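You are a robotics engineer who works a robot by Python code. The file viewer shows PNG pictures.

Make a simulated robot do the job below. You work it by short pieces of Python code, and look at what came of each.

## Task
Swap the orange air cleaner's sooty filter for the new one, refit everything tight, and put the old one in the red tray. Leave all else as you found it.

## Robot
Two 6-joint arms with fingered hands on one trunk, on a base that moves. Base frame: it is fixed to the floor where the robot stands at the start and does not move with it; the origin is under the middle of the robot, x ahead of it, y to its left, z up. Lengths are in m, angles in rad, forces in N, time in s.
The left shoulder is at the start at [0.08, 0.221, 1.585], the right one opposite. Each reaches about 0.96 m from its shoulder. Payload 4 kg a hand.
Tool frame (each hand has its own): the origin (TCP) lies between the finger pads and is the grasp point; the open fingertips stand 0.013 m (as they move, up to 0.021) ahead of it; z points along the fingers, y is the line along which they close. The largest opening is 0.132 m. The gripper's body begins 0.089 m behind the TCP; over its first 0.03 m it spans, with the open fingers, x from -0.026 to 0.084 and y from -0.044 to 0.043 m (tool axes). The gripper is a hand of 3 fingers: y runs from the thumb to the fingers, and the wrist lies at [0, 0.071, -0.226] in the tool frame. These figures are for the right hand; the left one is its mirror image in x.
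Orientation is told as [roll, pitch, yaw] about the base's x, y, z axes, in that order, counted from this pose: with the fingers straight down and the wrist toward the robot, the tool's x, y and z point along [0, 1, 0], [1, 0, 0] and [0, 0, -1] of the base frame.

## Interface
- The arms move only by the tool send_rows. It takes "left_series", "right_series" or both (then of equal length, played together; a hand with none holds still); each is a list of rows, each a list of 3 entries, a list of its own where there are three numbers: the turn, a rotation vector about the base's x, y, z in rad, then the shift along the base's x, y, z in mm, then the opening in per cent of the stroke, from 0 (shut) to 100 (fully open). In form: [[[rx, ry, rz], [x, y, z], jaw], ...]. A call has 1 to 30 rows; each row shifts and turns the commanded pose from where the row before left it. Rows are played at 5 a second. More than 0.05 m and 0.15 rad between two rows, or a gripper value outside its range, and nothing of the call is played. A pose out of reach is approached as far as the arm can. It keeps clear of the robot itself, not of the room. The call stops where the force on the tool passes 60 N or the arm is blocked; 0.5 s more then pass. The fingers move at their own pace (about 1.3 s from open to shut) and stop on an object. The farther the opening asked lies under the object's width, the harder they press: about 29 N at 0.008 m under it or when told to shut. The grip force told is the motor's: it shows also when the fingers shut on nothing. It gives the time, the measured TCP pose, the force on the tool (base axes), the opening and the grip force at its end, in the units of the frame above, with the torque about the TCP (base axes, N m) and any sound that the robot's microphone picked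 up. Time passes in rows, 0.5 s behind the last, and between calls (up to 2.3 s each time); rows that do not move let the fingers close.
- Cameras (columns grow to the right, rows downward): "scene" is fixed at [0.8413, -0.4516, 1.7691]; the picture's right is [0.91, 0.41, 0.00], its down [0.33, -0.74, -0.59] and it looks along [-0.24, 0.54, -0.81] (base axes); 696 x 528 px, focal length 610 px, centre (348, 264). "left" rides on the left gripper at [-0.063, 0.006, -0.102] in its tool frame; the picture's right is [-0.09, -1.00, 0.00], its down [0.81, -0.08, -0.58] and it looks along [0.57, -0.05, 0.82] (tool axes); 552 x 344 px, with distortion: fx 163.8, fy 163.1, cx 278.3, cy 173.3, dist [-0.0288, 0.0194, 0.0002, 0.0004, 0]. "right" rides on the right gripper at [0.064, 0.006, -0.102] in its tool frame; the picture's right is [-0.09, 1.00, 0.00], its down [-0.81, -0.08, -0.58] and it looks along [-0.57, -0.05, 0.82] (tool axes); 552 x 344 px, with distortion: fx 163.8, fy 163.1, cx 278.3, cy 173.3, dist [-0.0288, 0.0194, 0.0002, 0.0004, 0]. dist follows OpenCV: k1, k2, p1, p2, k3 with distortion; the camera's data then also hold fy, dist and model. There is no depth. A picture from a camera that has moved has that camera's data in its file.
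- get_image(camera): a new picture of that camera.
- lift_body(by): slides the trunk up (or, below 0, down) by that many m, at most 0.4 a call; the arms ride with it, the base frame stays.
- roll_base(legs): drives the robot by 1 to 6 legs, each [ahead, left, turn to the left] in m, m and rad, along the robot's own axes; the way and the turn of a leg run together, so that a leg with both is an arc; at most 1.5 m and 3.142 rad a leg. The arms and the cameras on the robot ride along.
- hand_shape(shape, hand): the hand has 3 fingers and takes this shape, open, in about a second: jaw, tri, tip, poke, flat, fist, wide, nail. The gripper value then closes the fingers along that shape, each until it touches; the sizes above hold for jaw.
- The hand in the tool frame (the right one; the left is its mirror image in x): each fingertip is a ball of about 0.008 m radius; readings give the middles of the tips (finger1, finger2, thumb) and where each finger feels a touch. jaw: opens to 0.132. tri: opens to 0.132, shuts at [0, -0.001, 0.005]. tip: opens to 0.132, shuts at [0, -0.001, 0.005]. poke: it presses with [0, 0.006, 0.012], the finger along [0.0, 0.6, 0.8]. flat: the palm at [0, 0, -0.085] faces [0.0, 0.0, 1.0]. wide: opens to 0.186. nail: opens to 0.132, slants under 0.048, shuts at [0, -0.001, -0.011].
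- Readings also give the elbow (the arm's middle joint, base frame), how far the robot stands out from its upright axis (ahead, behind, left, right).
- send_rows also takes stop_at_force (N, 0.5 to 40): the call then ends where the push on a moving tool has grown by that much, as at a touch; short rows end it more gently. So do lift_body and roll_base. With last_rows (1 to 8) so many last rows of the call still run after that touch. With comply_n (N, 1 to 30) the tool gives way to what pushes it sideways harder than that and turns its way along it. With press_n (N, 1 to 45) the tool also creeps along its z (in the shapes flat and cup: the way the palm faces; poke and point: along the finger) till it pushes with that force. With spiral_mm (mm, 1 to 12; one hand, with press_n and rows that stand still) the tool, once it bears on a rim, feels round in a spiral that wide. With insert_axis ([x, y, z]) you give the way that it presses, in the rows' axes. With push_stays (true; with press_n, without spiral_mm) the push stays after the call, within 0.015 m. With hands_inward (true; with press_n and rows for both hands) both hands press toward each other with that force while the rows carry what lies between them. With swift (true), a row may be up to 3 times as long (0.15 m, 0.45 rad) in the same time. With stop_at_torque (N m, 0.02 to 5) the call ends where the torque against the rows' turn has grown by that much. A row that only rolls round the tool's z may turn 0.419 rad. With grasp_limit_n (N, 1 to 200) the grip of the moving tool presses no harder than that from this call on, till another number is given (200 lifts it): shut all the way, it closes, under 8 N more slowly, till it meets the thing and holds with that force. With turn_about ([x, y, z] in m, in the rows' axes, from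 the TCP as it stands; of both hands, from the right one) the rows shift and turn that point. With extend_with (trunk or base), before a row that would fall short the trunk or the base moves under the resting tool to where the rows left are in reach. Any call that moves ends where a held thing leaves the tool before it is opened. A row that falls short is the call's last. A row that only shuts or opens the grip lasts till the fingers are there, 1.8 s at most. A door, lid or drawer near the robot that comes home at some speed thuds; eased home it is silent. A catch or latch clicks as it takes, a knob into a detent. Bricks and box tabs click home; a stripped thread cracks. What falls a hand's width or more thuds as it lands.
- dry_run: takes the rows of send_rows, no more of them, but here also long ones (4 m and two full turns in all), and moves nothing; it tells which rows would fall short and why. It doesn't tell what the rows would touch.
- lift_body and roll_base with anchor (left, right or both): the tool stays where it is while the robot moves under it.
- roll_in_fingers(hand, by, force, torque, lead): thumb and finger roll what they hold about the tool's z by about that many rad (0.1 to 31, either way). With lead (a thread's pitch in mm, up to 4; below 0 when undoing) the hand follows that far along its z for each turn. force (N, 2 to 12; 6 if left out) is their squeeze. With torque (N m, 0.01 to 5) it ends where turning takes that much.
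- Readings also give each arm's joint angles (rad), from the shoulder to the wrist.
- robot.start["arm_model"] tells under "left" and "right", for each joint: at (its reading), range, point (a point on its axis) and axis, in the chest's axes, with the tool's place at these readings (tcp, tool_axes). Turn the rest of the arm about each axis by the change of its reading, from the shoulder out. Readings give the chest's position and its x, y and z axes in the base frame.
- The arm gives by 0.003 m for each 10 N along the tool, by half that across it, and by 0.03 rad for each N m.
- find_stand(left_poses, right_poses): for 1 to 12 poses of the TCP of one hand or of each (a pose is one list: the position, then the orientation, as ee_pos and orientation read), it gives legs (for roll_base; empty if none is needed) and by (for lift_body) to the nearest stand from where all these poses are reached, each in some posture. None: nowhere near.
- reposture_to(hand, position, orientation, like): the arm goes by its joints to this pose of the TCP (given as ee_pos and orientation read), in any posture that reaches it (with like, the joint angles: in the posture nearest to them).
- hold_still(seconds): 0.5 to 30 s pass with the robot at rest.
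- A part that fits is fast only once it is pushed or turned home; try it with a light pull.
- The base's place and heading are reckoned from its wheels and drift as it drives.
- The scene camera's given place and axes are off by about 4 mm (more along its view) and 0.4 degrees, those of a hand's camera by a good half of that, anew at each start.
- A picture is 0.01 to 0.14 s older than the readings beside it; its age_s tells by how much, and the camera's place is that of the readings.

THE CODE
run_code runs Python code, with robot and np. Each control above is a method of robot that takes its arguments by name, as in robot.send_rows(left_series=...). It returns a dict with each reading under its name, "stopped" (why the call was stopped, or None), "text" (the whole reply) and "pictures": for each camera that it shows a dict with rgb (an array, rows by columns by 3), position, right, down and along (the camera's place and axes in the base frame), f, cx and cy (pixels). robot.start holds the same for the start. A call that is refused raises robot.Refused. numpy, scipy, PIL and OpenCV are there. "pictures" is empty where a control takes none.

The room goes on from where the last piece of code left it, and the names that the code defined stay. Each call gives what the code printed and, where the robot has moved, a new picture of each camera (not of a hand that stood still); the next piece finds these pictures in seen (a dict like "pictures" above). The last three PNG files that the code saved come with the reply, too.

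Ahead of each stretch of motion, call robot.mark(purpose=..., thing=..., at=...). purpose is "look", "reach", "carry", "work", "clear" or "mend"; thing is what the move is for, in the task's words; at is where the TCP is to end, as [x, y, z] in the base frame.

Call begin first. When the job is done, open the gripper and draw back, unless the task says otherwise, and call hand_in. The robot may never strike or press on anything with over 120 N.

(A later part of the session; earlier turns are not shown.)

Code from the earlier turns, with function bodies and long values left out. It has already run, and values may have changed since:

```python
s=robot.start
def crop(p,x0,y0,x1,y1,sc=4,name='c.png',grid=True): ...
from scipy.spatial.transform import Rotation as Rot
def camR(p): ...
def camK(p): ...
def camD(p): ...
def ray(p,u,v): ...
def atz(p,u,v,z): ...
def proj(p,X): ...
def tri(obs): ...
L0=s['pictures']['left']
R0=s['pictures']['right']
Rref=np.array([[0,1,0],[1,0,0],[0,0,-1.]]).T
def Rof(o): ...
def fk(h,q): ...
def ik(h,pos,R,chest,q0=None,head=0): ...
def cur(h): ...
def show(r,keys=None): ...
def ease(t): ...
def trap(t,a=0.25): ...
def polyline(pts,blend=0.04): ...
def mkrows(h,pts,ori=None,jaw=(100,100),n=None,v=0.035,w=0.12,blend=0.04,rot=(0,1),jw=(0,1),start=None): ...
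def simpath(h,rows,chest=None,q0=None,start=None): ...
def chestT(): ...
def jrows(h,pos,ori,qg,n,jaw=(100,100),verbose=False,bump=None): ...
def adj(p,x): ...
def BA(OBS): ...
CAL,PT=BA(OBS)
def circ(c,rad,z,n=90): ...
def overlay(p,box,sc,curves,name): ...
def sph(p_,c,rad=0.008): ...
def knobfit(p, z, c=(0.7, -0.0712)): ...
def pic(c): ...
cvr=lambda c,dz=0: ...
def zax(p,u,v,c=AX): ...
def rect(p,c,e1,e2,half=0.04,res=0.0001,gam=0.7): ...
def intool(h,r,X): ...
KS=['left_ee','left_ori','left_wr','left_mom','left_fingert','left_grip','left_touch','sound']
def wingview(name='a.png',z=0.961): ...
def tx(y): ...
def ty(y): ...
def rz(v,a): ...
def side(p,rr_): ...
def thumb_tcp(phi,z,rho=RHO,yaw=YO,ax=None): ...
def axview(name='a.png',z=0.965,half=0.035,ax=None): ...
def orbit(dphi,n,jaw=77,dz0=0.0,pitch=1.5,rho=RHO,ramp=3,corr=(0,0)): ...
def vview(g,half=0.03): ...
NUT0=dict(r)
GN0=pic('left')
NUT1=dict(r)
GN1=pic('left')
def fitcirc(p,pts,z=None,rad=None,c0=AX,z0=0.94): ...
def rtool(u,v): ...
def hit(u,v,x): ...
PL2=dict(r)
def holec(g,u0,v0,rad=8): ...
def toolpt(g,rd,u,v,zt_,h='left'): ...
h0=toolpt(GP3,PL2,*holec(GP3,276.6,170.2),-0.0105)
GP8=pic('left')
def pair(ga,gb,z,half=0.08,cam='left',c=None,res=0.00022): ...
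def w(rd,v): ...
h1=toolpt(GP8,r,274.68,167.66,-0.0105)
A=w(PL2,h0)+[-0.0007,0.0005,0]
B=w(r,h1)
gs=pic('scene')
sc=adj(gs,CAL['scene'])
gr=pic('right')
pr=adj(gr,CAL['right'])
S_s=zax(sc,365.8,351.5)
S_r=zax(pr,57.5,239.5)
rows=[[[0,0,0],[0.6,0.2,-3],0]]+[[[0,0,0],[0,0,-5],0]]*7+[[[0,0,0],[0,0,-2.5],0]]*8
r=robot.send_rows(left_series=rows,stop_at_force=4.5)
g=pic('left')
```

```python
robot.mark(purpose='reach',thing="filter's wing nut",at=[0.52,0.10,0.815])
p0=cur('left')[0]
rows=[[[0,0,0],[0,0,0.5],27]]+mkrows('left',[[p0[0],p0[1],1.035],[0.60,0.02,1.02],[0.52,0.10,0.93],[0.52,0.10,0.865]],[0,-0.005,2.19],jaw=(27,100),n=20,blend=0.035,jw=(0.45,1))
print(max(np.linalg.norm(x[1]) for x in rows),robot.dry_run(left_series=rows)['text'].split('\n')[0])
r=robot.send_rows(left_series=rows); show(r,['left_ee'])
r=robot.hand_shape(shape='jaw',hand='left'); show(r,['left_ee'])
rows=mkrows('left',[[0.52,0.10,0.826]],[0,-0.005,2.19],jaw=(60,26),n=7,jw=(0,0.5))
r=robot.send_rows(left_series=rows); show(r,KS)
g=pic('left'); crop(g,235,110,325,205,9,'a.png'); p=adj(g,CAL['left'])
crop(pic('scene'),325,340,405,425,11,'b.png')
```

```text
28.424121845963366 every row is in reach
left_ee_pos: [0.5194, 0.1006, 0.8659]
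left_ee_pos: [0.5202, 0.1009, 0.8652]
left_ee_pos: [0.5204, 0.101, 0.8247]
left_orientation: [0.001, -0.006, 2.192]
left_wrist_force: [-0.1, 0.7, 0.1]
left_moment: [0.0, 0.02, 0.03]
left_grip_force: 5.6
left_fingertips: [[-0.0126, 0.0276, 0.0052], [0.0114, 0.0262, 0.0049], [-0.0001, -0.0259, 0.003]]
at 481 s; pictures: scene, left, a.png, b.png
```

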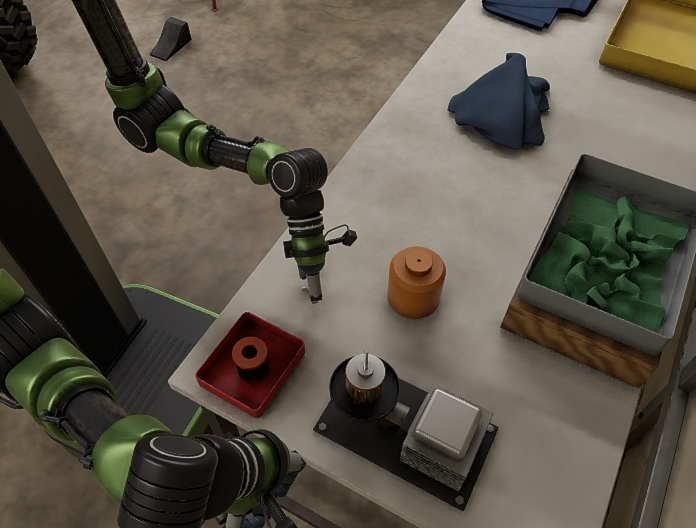

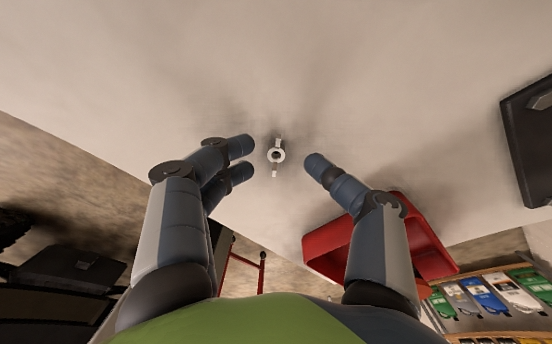

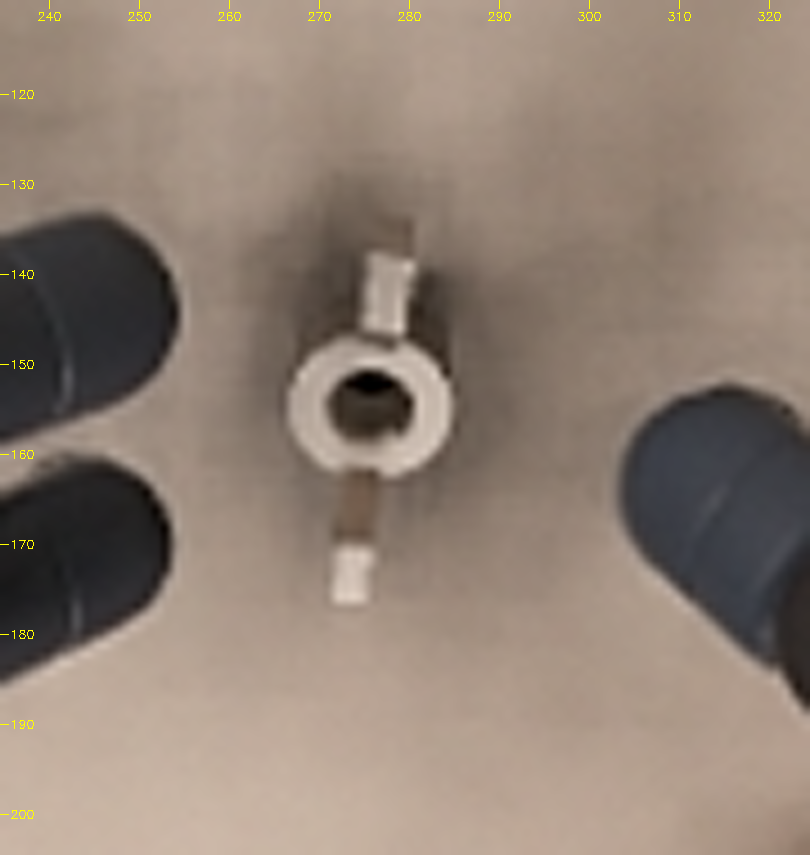

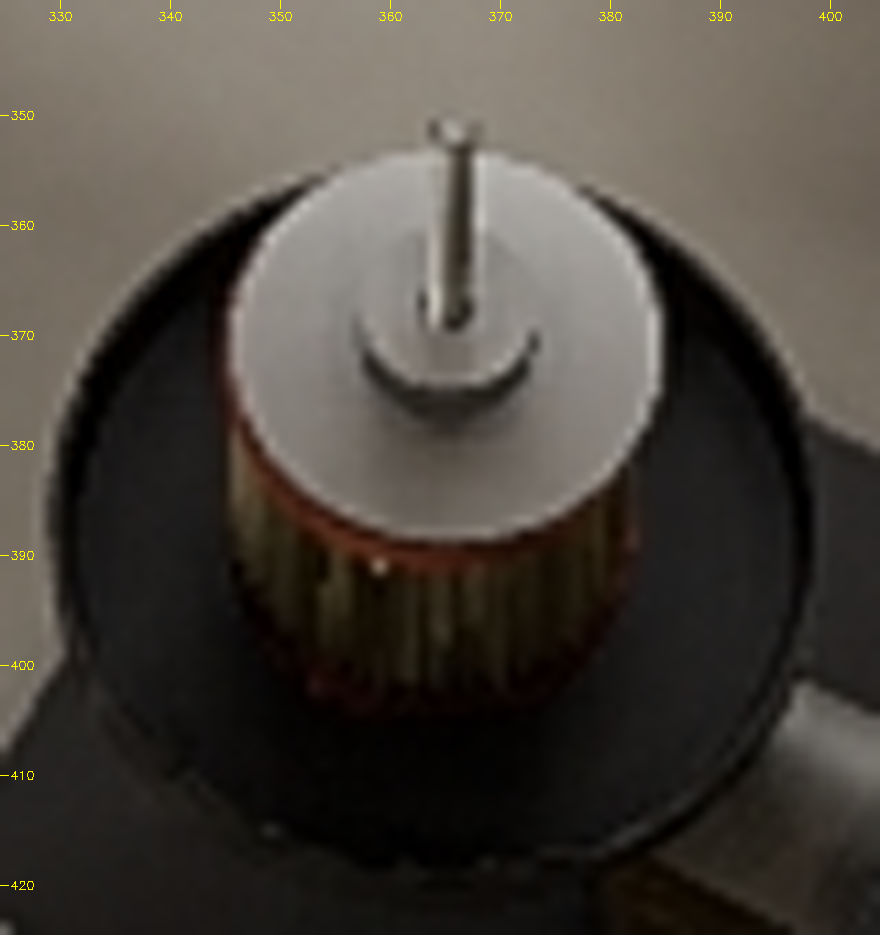

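```python
o=intool('left',r,atz(p,275.7,154.6,0.8132)); print(o)
R_=cur('left')[1]; rv=R_@np.array([-0.035,0,0])+[0,0,-0.01]; d=R_@np.array([o[0],o[1]-0.002,0])*1000
r=robot.send_rows(left_series=[[(rv/2).tolist(),[d[0]/2,d[1]/2,-3.5],22]]*2); show(r,['left_ee'])
r=robot.send_rows(left_series=[[[0,0,0],[0,0,0],18]]*6+[[[0,0,0],[0,0,0],0]]*5,press_n=2.5,grasp_limit_n=9); show(r,KS+['left_mean'])
GN3=pic('left'); NUT3=dict(r); crop(GN3,235,120,325,215,9,'a.png')
robot.mark(purpose='carry',thing="filter's wing nut",at=[0.699,-0.074,0.965])
r=robot.send_rows(left_series=[[[0,0,0],[0,0,z],0] for z in (2,4,6,8)]); show(r,KS)
GN4=pic('left'); NUT4=dict(r); crop(GN4,235,120,325,215,9,'b.png')
```

```text
[-0.00149304  0.00279239  0.01151547]
left_ee_pos: [0.522, 0.1027, 0.8189]
left_ee_pos: [0.5204, 0.1032, 0.8144]
left_orientation: [0.0, -0.036, 2.182]
left_wrist_force: [-0.4, -0.6, 0.9]
left_mean force: [0.13, -0.09, 1.44]
left_moment: [0.02, 0.01, 0.03]
left_grip_force: 6.8
left_fingertips: [[-0.0127, 0.0072, 0.0048], [0.0125, 0.0118, 0.0049], [-0.0002, -0.0133, 0.0026]]
left_touch: [[-0.0093, 0.0015, 0.004], [0.0101, 0.0064, 0.0046], [0.0011, -0.007, 0.0053]]
left_ee_pos: [0.5215, 0.102, 0.8334]
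left_orientation: [0.0, -0.036, 2.182]
left_wrist_force: [-0.3, 0.2, 0.1]
left_moment: [-0.01, 0.01, 0.01]
left_grip_force: 6.5
left_fingertips: [[-0.0119, 0.0068, 0.004], [0.0125, 0.0118, 0.0049], [-0.0002, -0.0133, 0.0026]]
left_touch: [[-0.0084, 0.0008, 0.0044], [0.0095, 0.0062, 0.0052], [0.0014, -0.006, 0.0033]]
at 487 s; pictures: scene, left, a.png, b.png
```

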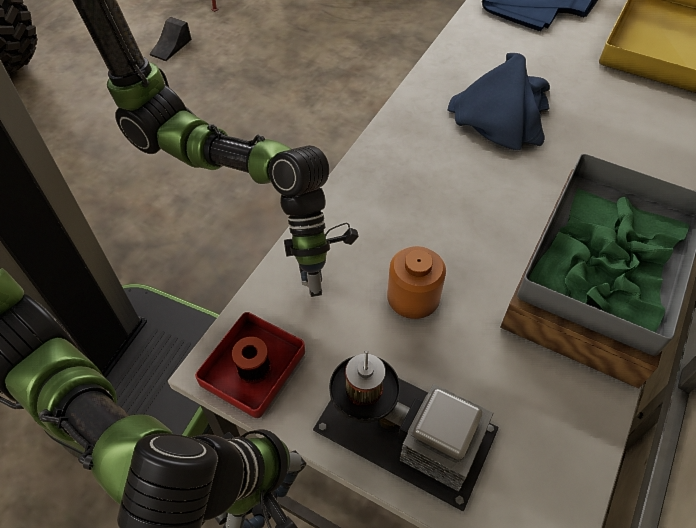

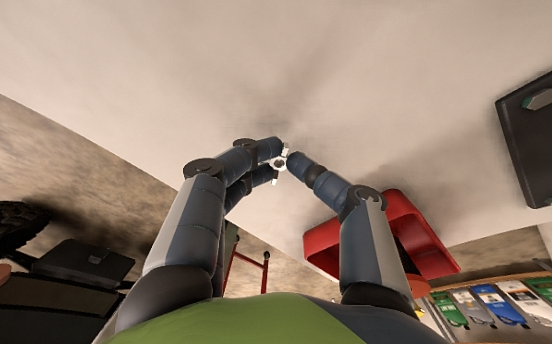

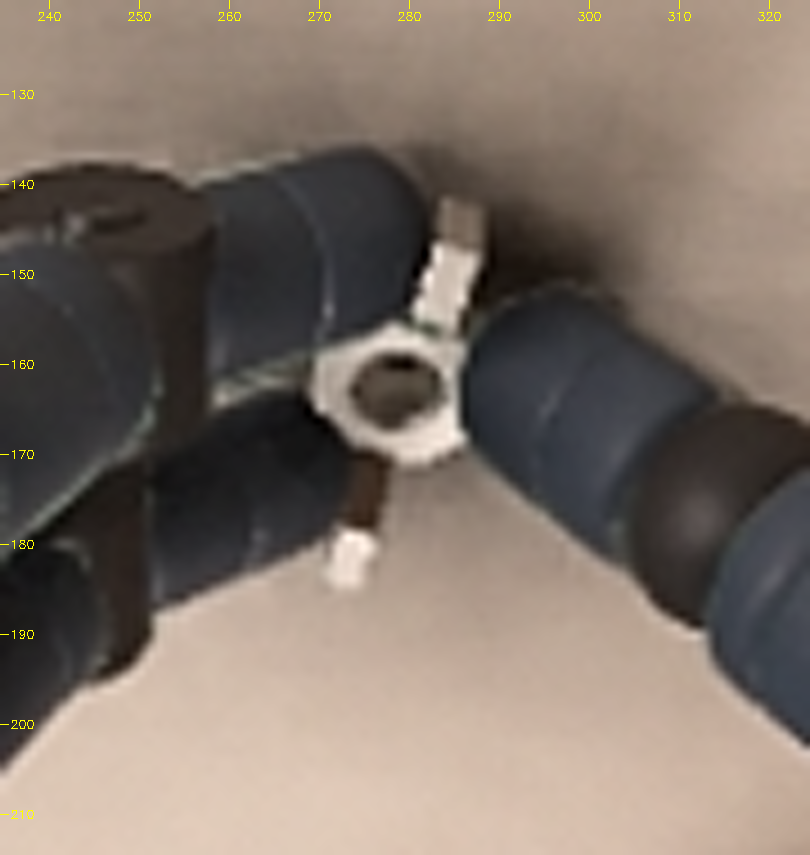

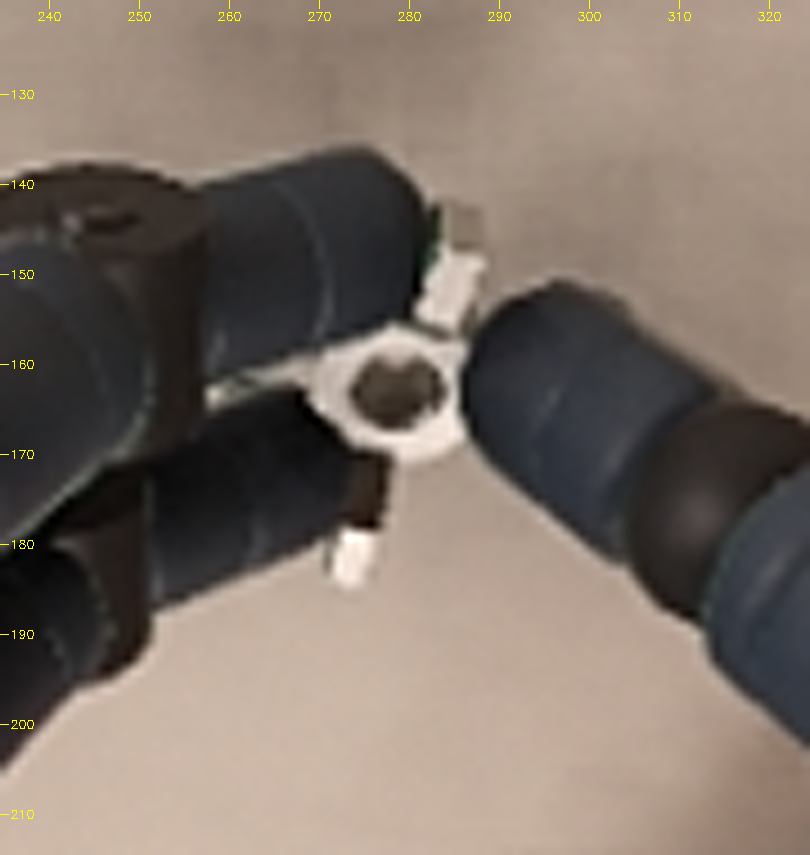

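```python
hA=toolpt(GN1,NUT1,276.3,164.7,-0.0012); hB=toolpt(GN4,NUT4,278.7,162.9,0.0012); print(hA.round(4),hB.round(4),w(NUT0,hA),w(NUT1,hA))
SL=(w(NUT0,hA)+w(NUT1,hA))/2
Rn=Rot.from_euler('z',0.17).as_matrix()@Rof(NUT4['left_orientation']); on=Rot.from_matrix(Rn@Rref.T).as_euler('xyz'); print(on)
tgt=np.r_[SL[:2],1.0165]-Rn@np.r_[hB[:2],0]; print(tgt)
p0=cur('left')[0]
rows=mkrows('left',[[p0[0],p0[1],0.93],[0.62,0.01,1.04],[tgt[0],tgt[1],1.04],tgt],on,jaw=0,n=20,blend=0.04)
print(max(np.linalg.norm(x[1]) for x in rows),robot.dry_run(left_series=rows)['text'].split('\n')[0])
r=robot.send_rows(left_series=rows); show(r,KS)
GN5=pic('left'); crop(GN5,235,105,325,200,9,'a.png')
gr=pic('right'); crop(gr,0,200,110,285,9,'c.png'); gs=pic('scene'); crop(gs,340,320,395,385,14,'b.png')
```

```text
[-0.0008  0.0024 -0.0012] [-0.0002  0.0001  0.0012] [ 0.69907078 -0.07210384  0.96231655] [ 0.6998715  -0.07170285  1.02671503]
[ 0.    -0.036  2.352]
[ 0.6993835  -0.07208621  1.01649755]
26.370597512741384 every row is in reach
left_ee_pos: [0.6992, -0.0716, 1.018]
left_orientation: [0.004, -0.042, 2.348]
left_wrist_force: [-0.6, -0.5, -0.9]
left_moment: [0.01, 0.0, 0.0]
left_grip_force: 8.9
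left_fingertips: [[-0.0121, 0.0066, 0.0044], [0.0125, 0.0118, 0.0049], [-0.0002, -0.0111, 0.0035]]
left_touch: [[-0.0101, 0.0017, 0.0051], [0.0101, 0.0051, 0.0059], [0.0009, -0.0059, 0.0037]]
at 491 s; pictures: scene, left, a.png, c.png, b.png
```

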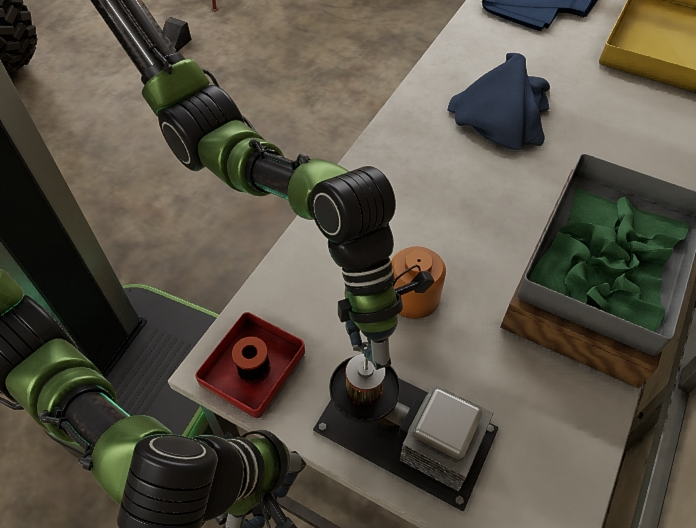

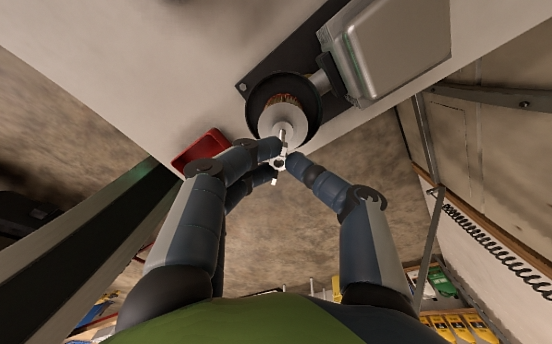

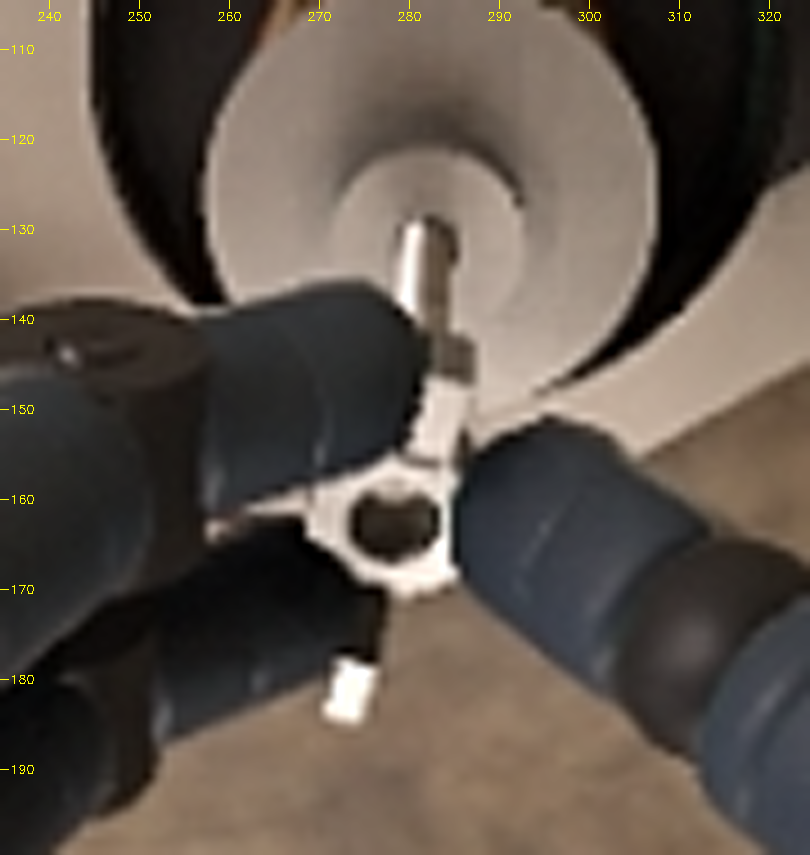

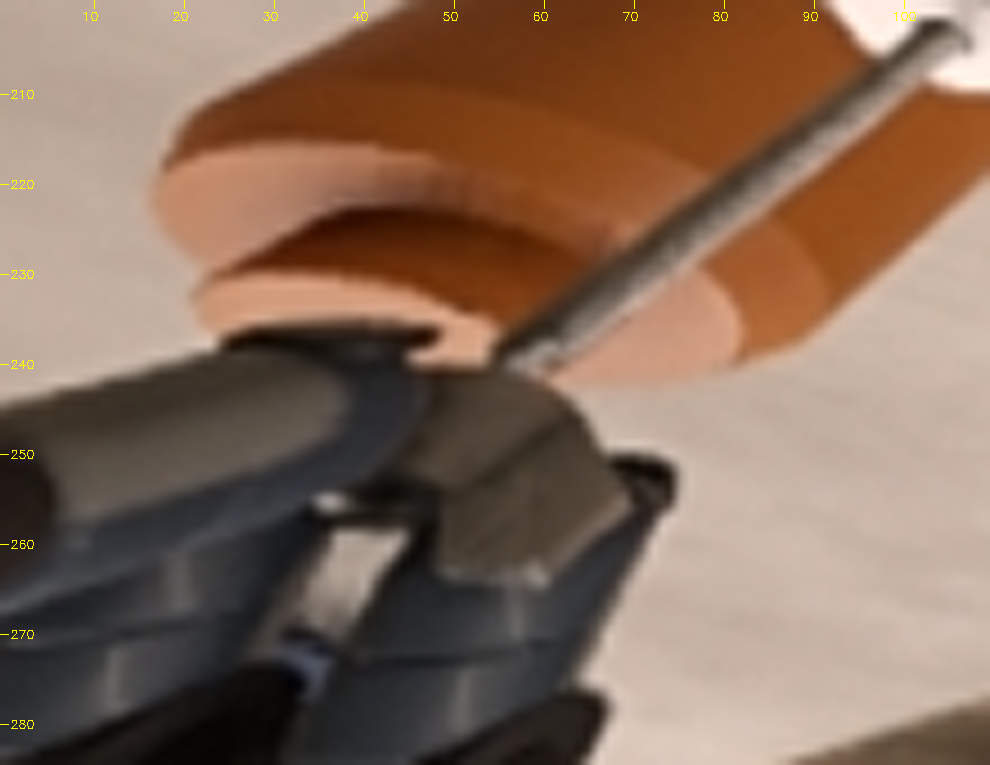

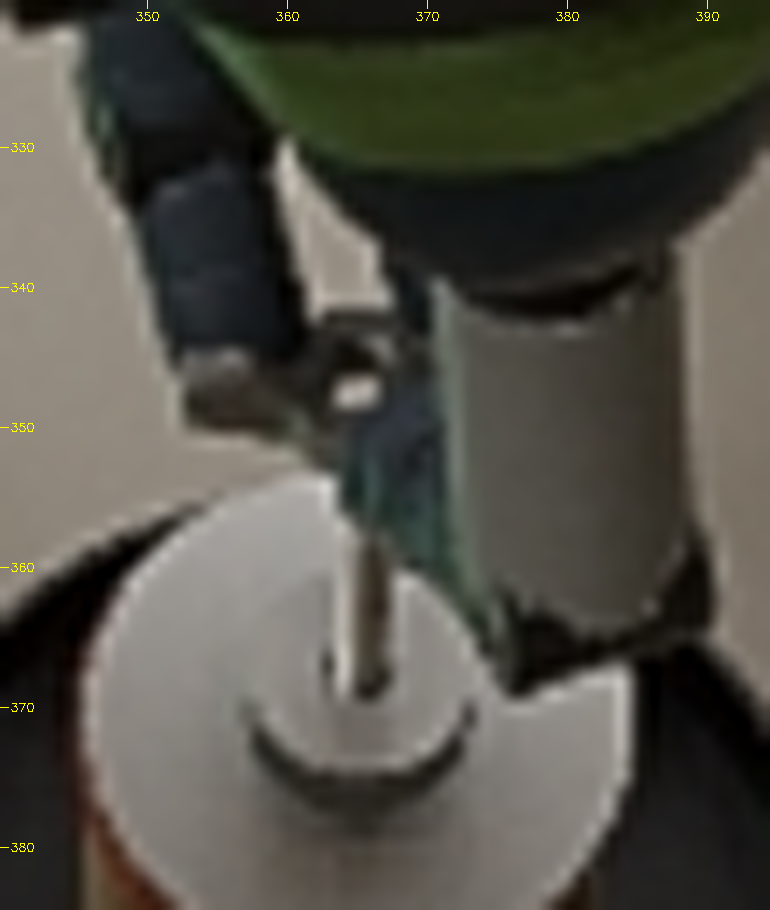

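```python
p1=adj(GN1,CAL['left']); p5=adj(GN5,CAL['left'])
e1=w(NUT1,hA)-atz(p1,277.6,128.5,0.9465); hC=toolpt(GN5,r,278.3,162.7,0.0012); e5=w(r,hC)-atz(p5,281.5,131.8,0.9465); print(e1[:2]*1000,e5[:2]*1000)
print(atz(p5,281.5,131.8,0.9465),atz(p5,282.2,127.7,0.9365),atz(p1,277.6,128.5,0.9465))
pr=adj(gr,CAL['right'])
overlay(pr,(25,220,85,275),16,[circ(S_r,0.003,0.9952,30),circ(S_r,0.0074,1.002,50),circ(S_r,0.0074,1.014,50)],'b.png')
```

```text
[1.36528083 1.45828403] [1.87086056 2.89005541]
[ 0.69839619 -0.07262292  0.9465    ] [ 0.69947204 -0.0721379   0.9365    ] [ 0.69850622 -0.07316113  0.9465    ]
at 491 s; pictures: b.png
```

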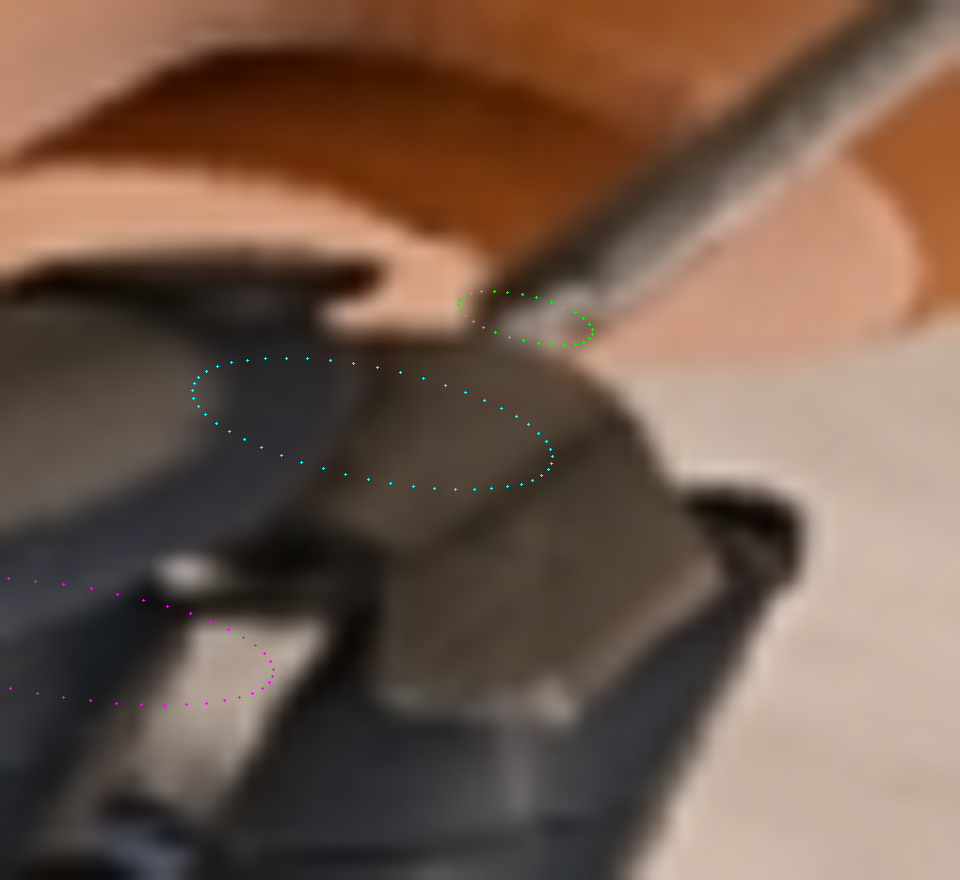

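```python
CT={}
for h,P_ in (('left',L0),('right',R0)):
    R_=Rof(s[h+'_orientation']); CT[h]=[R_.T@(np.array(P_['position'])-np.array(s[h+'_ee_pos'])),R_.T@camR(P_)]; print(CT[h][0].round(4))
def picfull(c):
    g=robot.get_image(camera=c); return g
gg=picfull('left'); print([k for k in gg], gg.get('left_ee_pos'), gg['pictures']['left']['position'],GN5['position'])
def tcp_of(g,h='left'):
    R_=camR(g)@CT[h][1].T; return np.array(g['position'])-R_@CT[h][0],R_
def wpt(g,u,v,zt_,h='left'):
    P_,R_=tcp_of(g,h); p=adj(g,CAL[h]); o=R_.T@(np.array(p['position'])-P_); d=R_.T@ray(p,u,v); t=o+d*(zt_-o[2])/d[2]; return P_+R_@t,t
for g_,rd in ((GN0,NUT0),(GN1,NUT1),(GN4,NUT4),(GN5,r)): print(tcp_of(g_)[0].round(4),rd['left_ee_pos'])
a,ta=wpt(GN1,276.3,164.7,-0.0012); b,tb=wpt(GN5,278.3,162.7,0.0012)
print(ta,tb,(a-atz(p1,277.6,128.5,0.9465))[:2]*1000,(b-atz(p5,281.5,131.8,0.9465))[:2]*1000)
p0_=adj(GN0,CAL['left']); a0,_=wpt(GN0,276.6,164.6,-0.0012); print((a0-atz(p0_,276.8,199.3,0.9968))[:2]*1000)
```

```text
[-0.062   0.0046 -0.1022]
[ 0.0644  0.0055 -0.1035]
['stopped', 'text', 'taken', 'pictures'] None [ 0.7436 -0.0247  1.1185] [ 0.7436 -0.0247  1.1185]
[ 0.7003 -0.0709  0.9619] [0.6998, -0.0745, 0.9611]
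[ 0.7002 -0.0713  1.0248] [0.7006, -0.0741, 1.0255]
[0.5211 0.1042 0.8334] [0.5215, 0.102, 0.8334]
[ 0.699  -0.0688  1.0166] [0.6992, -0.0716, 1.018]
[ 0.00101188 -0.00019283 -0.0012    ] [ 0.00063732 -0.00161114  0.0012    ] [0.9995546  1.15306566] [1.25145362 2.2531813 ]
[1.10180087 1.76315861]
at 491 s; pictures: none, as the robot has not moved
```

```python
rows=[[[0,0,0],[0,-0.7,-1],0]]+[[[0,0,0],[0,0,-2],0]]*12
r=robot.send_rows(left_series=rows,stop_at_force=2.5); show(r,KS)
g=pic('left'); crop(g,235,115,325,210,9,'a.png'); crop(pic('right'),10,190,120,275,9,'c.png')
```

```text
left_ee_pos: [0.7004, -0.0711, 1.0115]
left_orientation: [0.004, -0.042, 2.348]
left_wrist_force: [0.5, -0.8, 0.7]
left_moment: [0.0, 0.0, 0.0]
left_grip_force: 9.3
left_fingertips: [[-0.0121, 0.0066, 0.0044], [0.0125, 0.0118, 0.0049], [-0.0002, -0.0111, 0.0035]]
left_touch: [[-0.01, 0.0006, 0.0048], [0.0103, 0.0062, 0.0055], [0.0006, -0.0061, 0.004]]
STOPPED stopped in row 6 (left hand): the force on the tool changed by as much as was asked; the commanded pose now lies on the row's line, as far along as the tool got
at 493 s; pictures: scene, left, a.png, c.png
```

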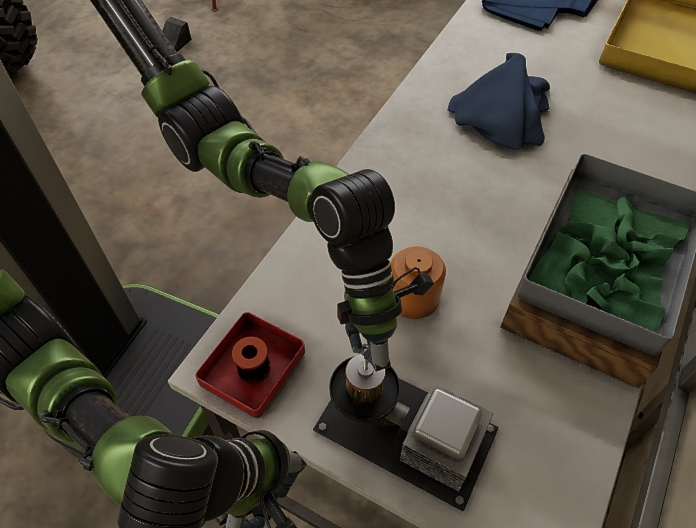

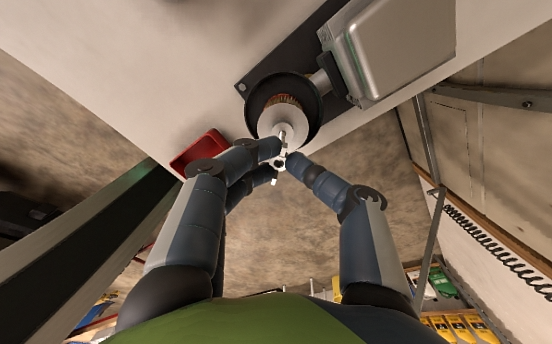

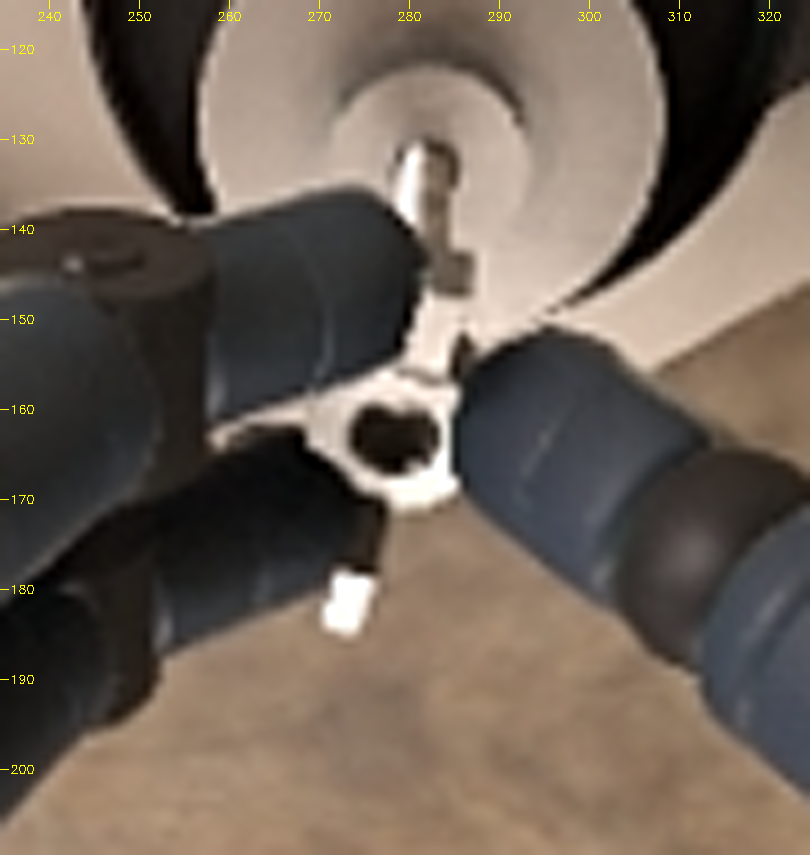

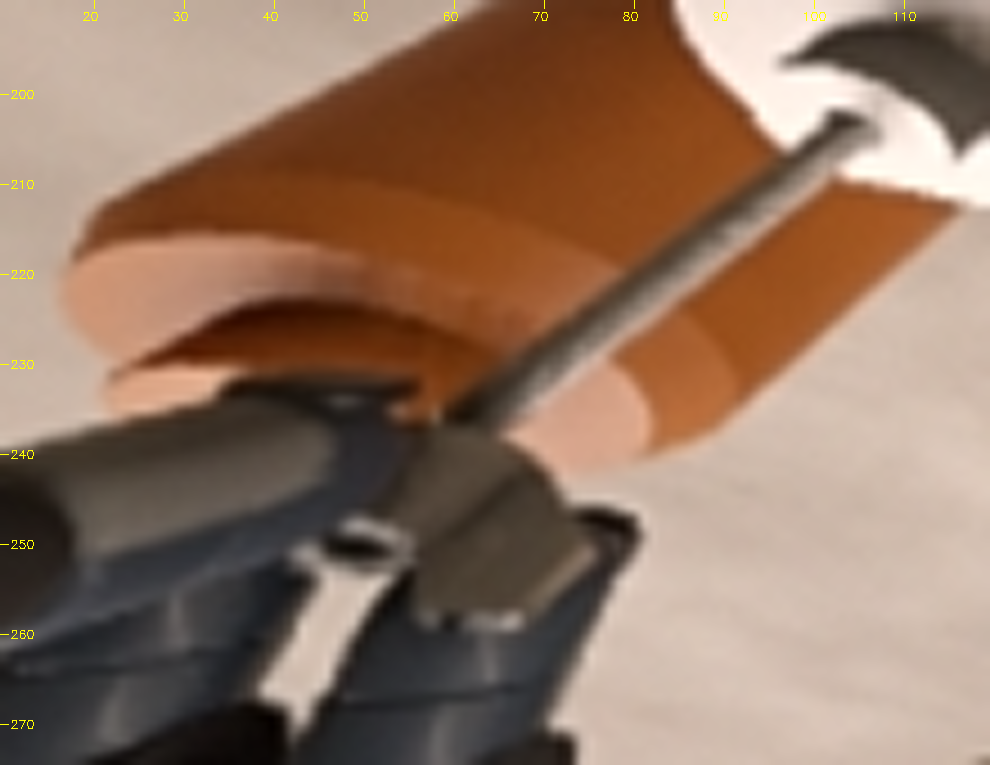

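```python
gr=pic('right'); pr=adj(gr,CAL['right'])
crop(gr,35,222,85,265,20,'c.png')
for n,uv in dict(hole=(49.5,250.2),stud1=(66,232.6),stud2=(85,217.8),stud3=(102.5,204.2)).items(): print(n,zax(pr,*uv).round(4))
p=adj(g,CAL['left']); b,tb=wpt(g,278.3,162.9,0.0012); sp=atz(p,281.5,133.3,0.9465); print(b,sp,(b-sp)[:2]*1000)
overlay(p,(255,115,305,190),13,[np.array([np.r_[sp[:2]+0.003*ty(2.348)*k,z] for z in np.arange(0.9465,1.012,0.002)]) for k in (-1,1)]+[circ(sp,0.003,b[2],20)],'a.png')
overlay(p1,(255,115,305,190),13,[np.array([np.r_[atz(p1,277.6,128.5,0.9465)[:2]+0.003*ty(2.206)*k,z] for z in np.arange(0.9465,1.026,0.002)]) for k in (-1,1)]+[circ(atz(p1,277.6,128.5,0.9465),0.003,a[2],20)],'b.png')
```

```text
hole [ 0.696  -0.0715  1.0043]
stud1 [ 0.6998 -0.0712  0.9876]
stud2 [ 0.7003 -0.0712  0.9686]
stud3 [ 0.7004 -0.0712  0.947 ]
[ 0.69901937 -0.07078921  1.01003807] [ 0.69827071 -0.07257827  0.9465    ] [0.74866105 1.78906751]
at 493 s; pictures: c.png, a.png, b.png
```

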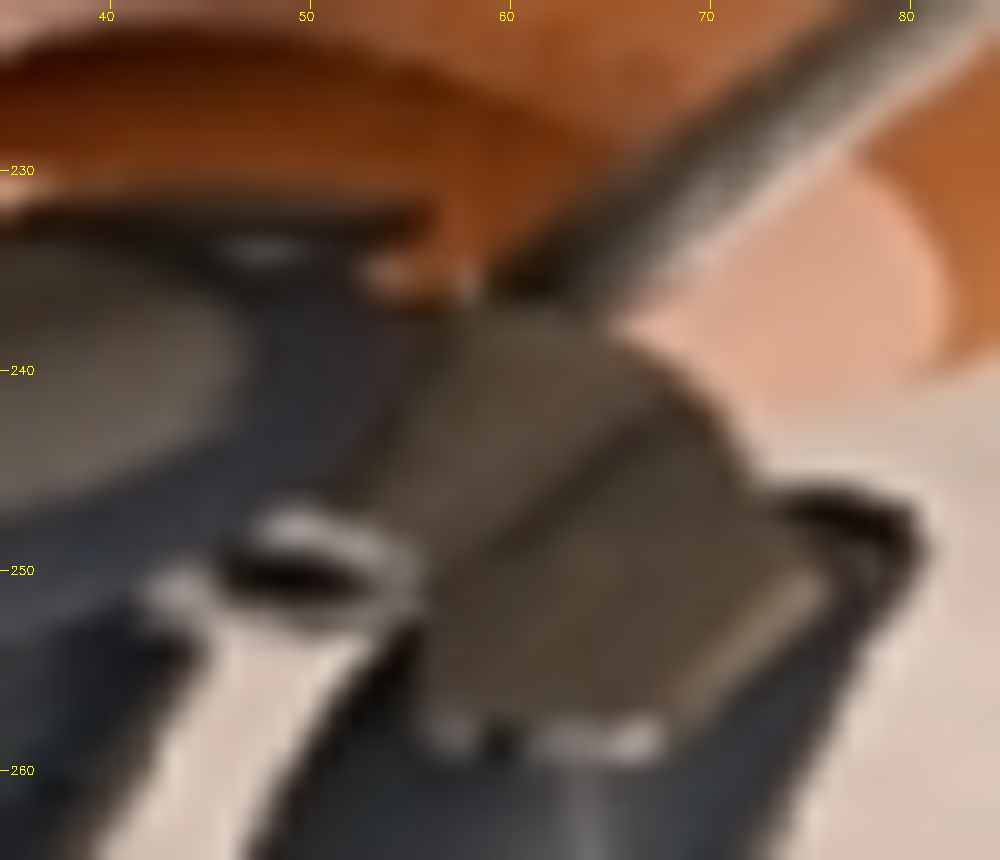

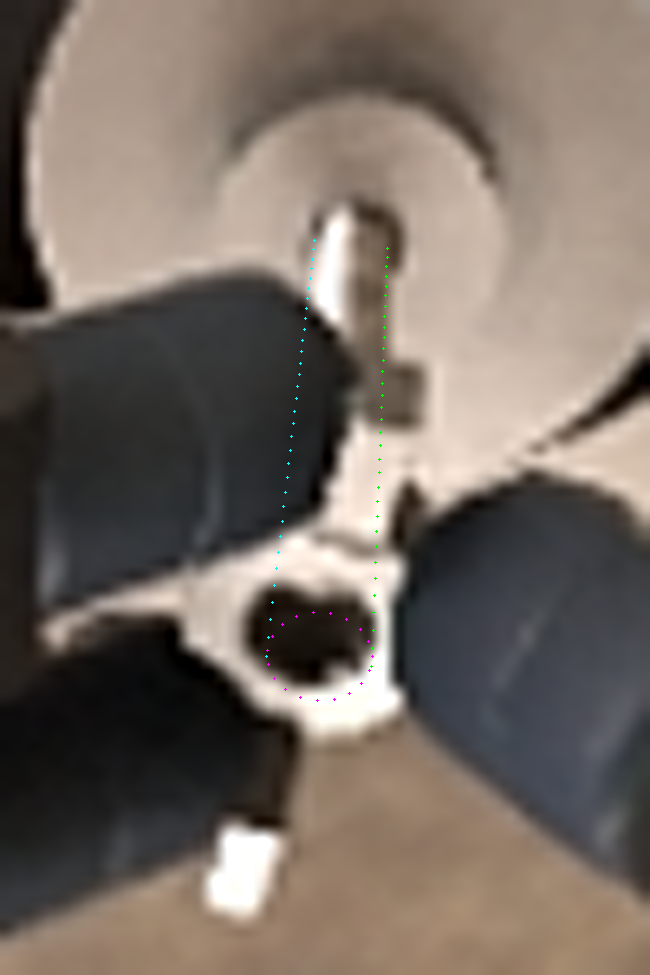

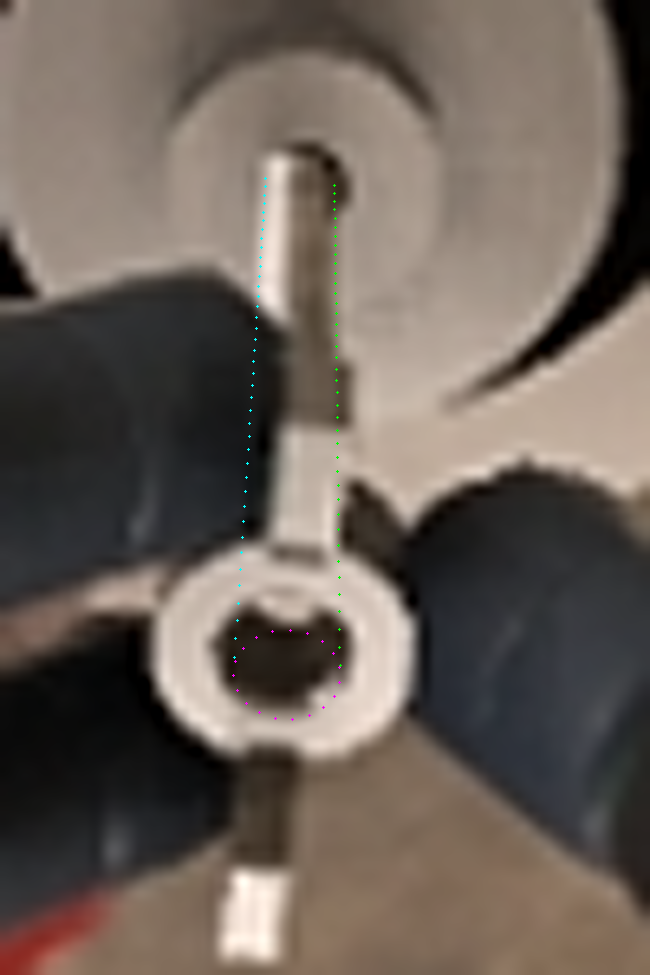

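```python
def nutmodel(c,zb,ang):
    e=np.array([np.cos(ang),np.sin(ang),0]); n=np.array([-e[1],e[0],0]); C=np.r_[c[:2],zb]; out=[]
    prof=[(0.007,0.001),(0.0165,0.009),(0.0178,0.0165),(0.0113,0.0175),(0.007,0.0115)]
    for sg in (1,-1):
        for t in (-0.0017,0.0017):
            P=[C+sg*a*e+t*n+[0,0,b] for a,b in prof]
            out+= [P[i]+(P[i+1]-P[i])*k for i in range(4) for k in np.linspace(0,1,7)]
    return [np.array(out),circ(c,0.0074,zb,40),circ(c,0.0074,zb+0.012,40),circ(c,0.0038,zb+0.012,25)]
P_,R_=tcp_of(g); wa,_=wpt(g,284,151,-0.005); wb,_=wpt(g,272.8,181.5,-0.005); ang=np.arctan2(*(wb-wa)[1::-1]); print(np.degrees(ang),np.linalg.norm(wb-wa),(wa+wb)/2,b)
overlay(pr,(25,222,85,270),16,nutmodel(S_r,0.9952,ang),'a.png')
overlay(pr,(25,222,85,270),16,nutmodel(S_r+[-0.002,0,0],0.9942,ang),'b.png')
gs=pic('scene'); sc=adj(gs,CAL['scene']); overlay(sc,(345,330,385,370),22,nutmodel(S_s,0.9974,ang),'c.png')
```

```text
-147.3710369645949 0.02674568384576331 [ 0.69923325 -0.07068252  1.01623973] [ 0.69901937 -0.07078921  1.01003807]
at 493 s; pictures: a.png, b.png, c.png
```

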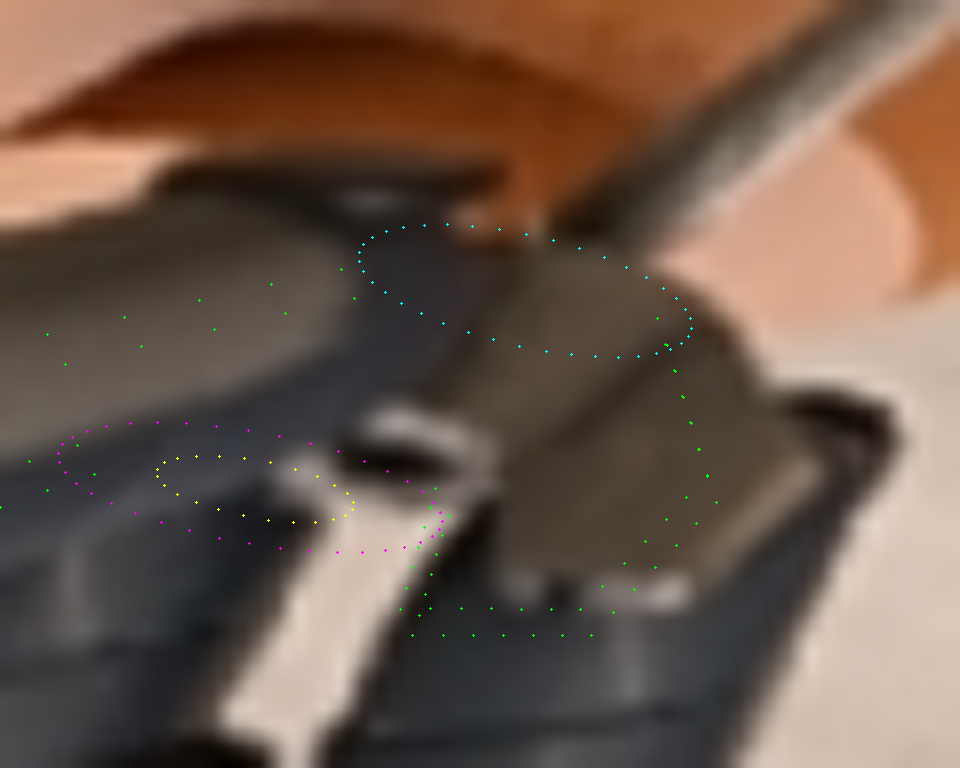

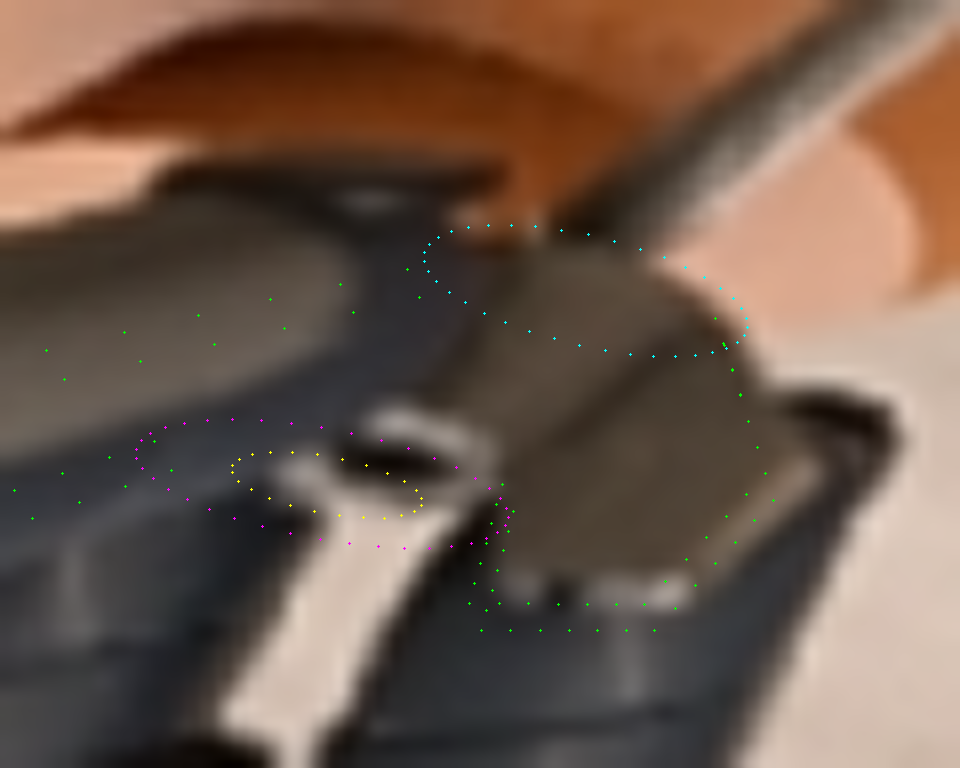

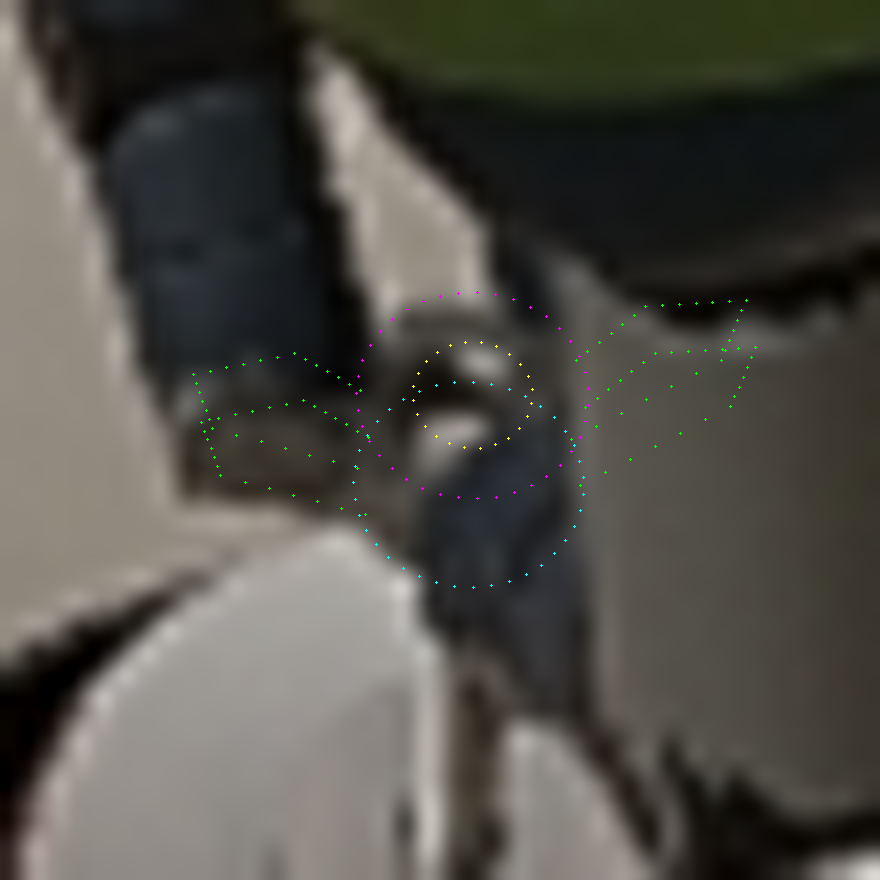

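```python
rows=[[[0,0,0],[0.8,0.35,1.2],0],[[0,0,0],[0.8,0.35,0],0]]+[[[0,0,0],[0,0,-2],0]]*11
r=robot.send_rows(left_series=rows,stop_at_force=2.5); show(r,KS)
g=pic('left'); crop(g,235,115,325,210,9,'a.png'); gr=pic('right'); crop(gr,10,190,120,275,9,'c.png')
```

```text
left_ee_pos: [0.7011, -0.0713, 1.0107]
left_orientation: [0.004, -0.042, 2.348]
left_wrist_force: [0.9, -2.0, -0.2]
left_moment: [-0.02, -0.03, 0.0]
left_grip_force: 9.5
left_fingertips: [[-0.0121, 0.0066, 0.0044], [0.012, 0.0101, 0.005], [-0.0002, -0.0111, 0.0035]]
left_touch: [[-0.0103, 0.0013, 0.0051], [0.0097, 0.0064, 0.0055], [0.0009, -0.0058, 0.0049]]
STOPPED stopped in row 6 (left hand): the force on the tool changed by as much as was asked; the commanded pose now lies on the row's line, as far along as the tool got
at 495 s; pictures: scene, a.png, c.png
```

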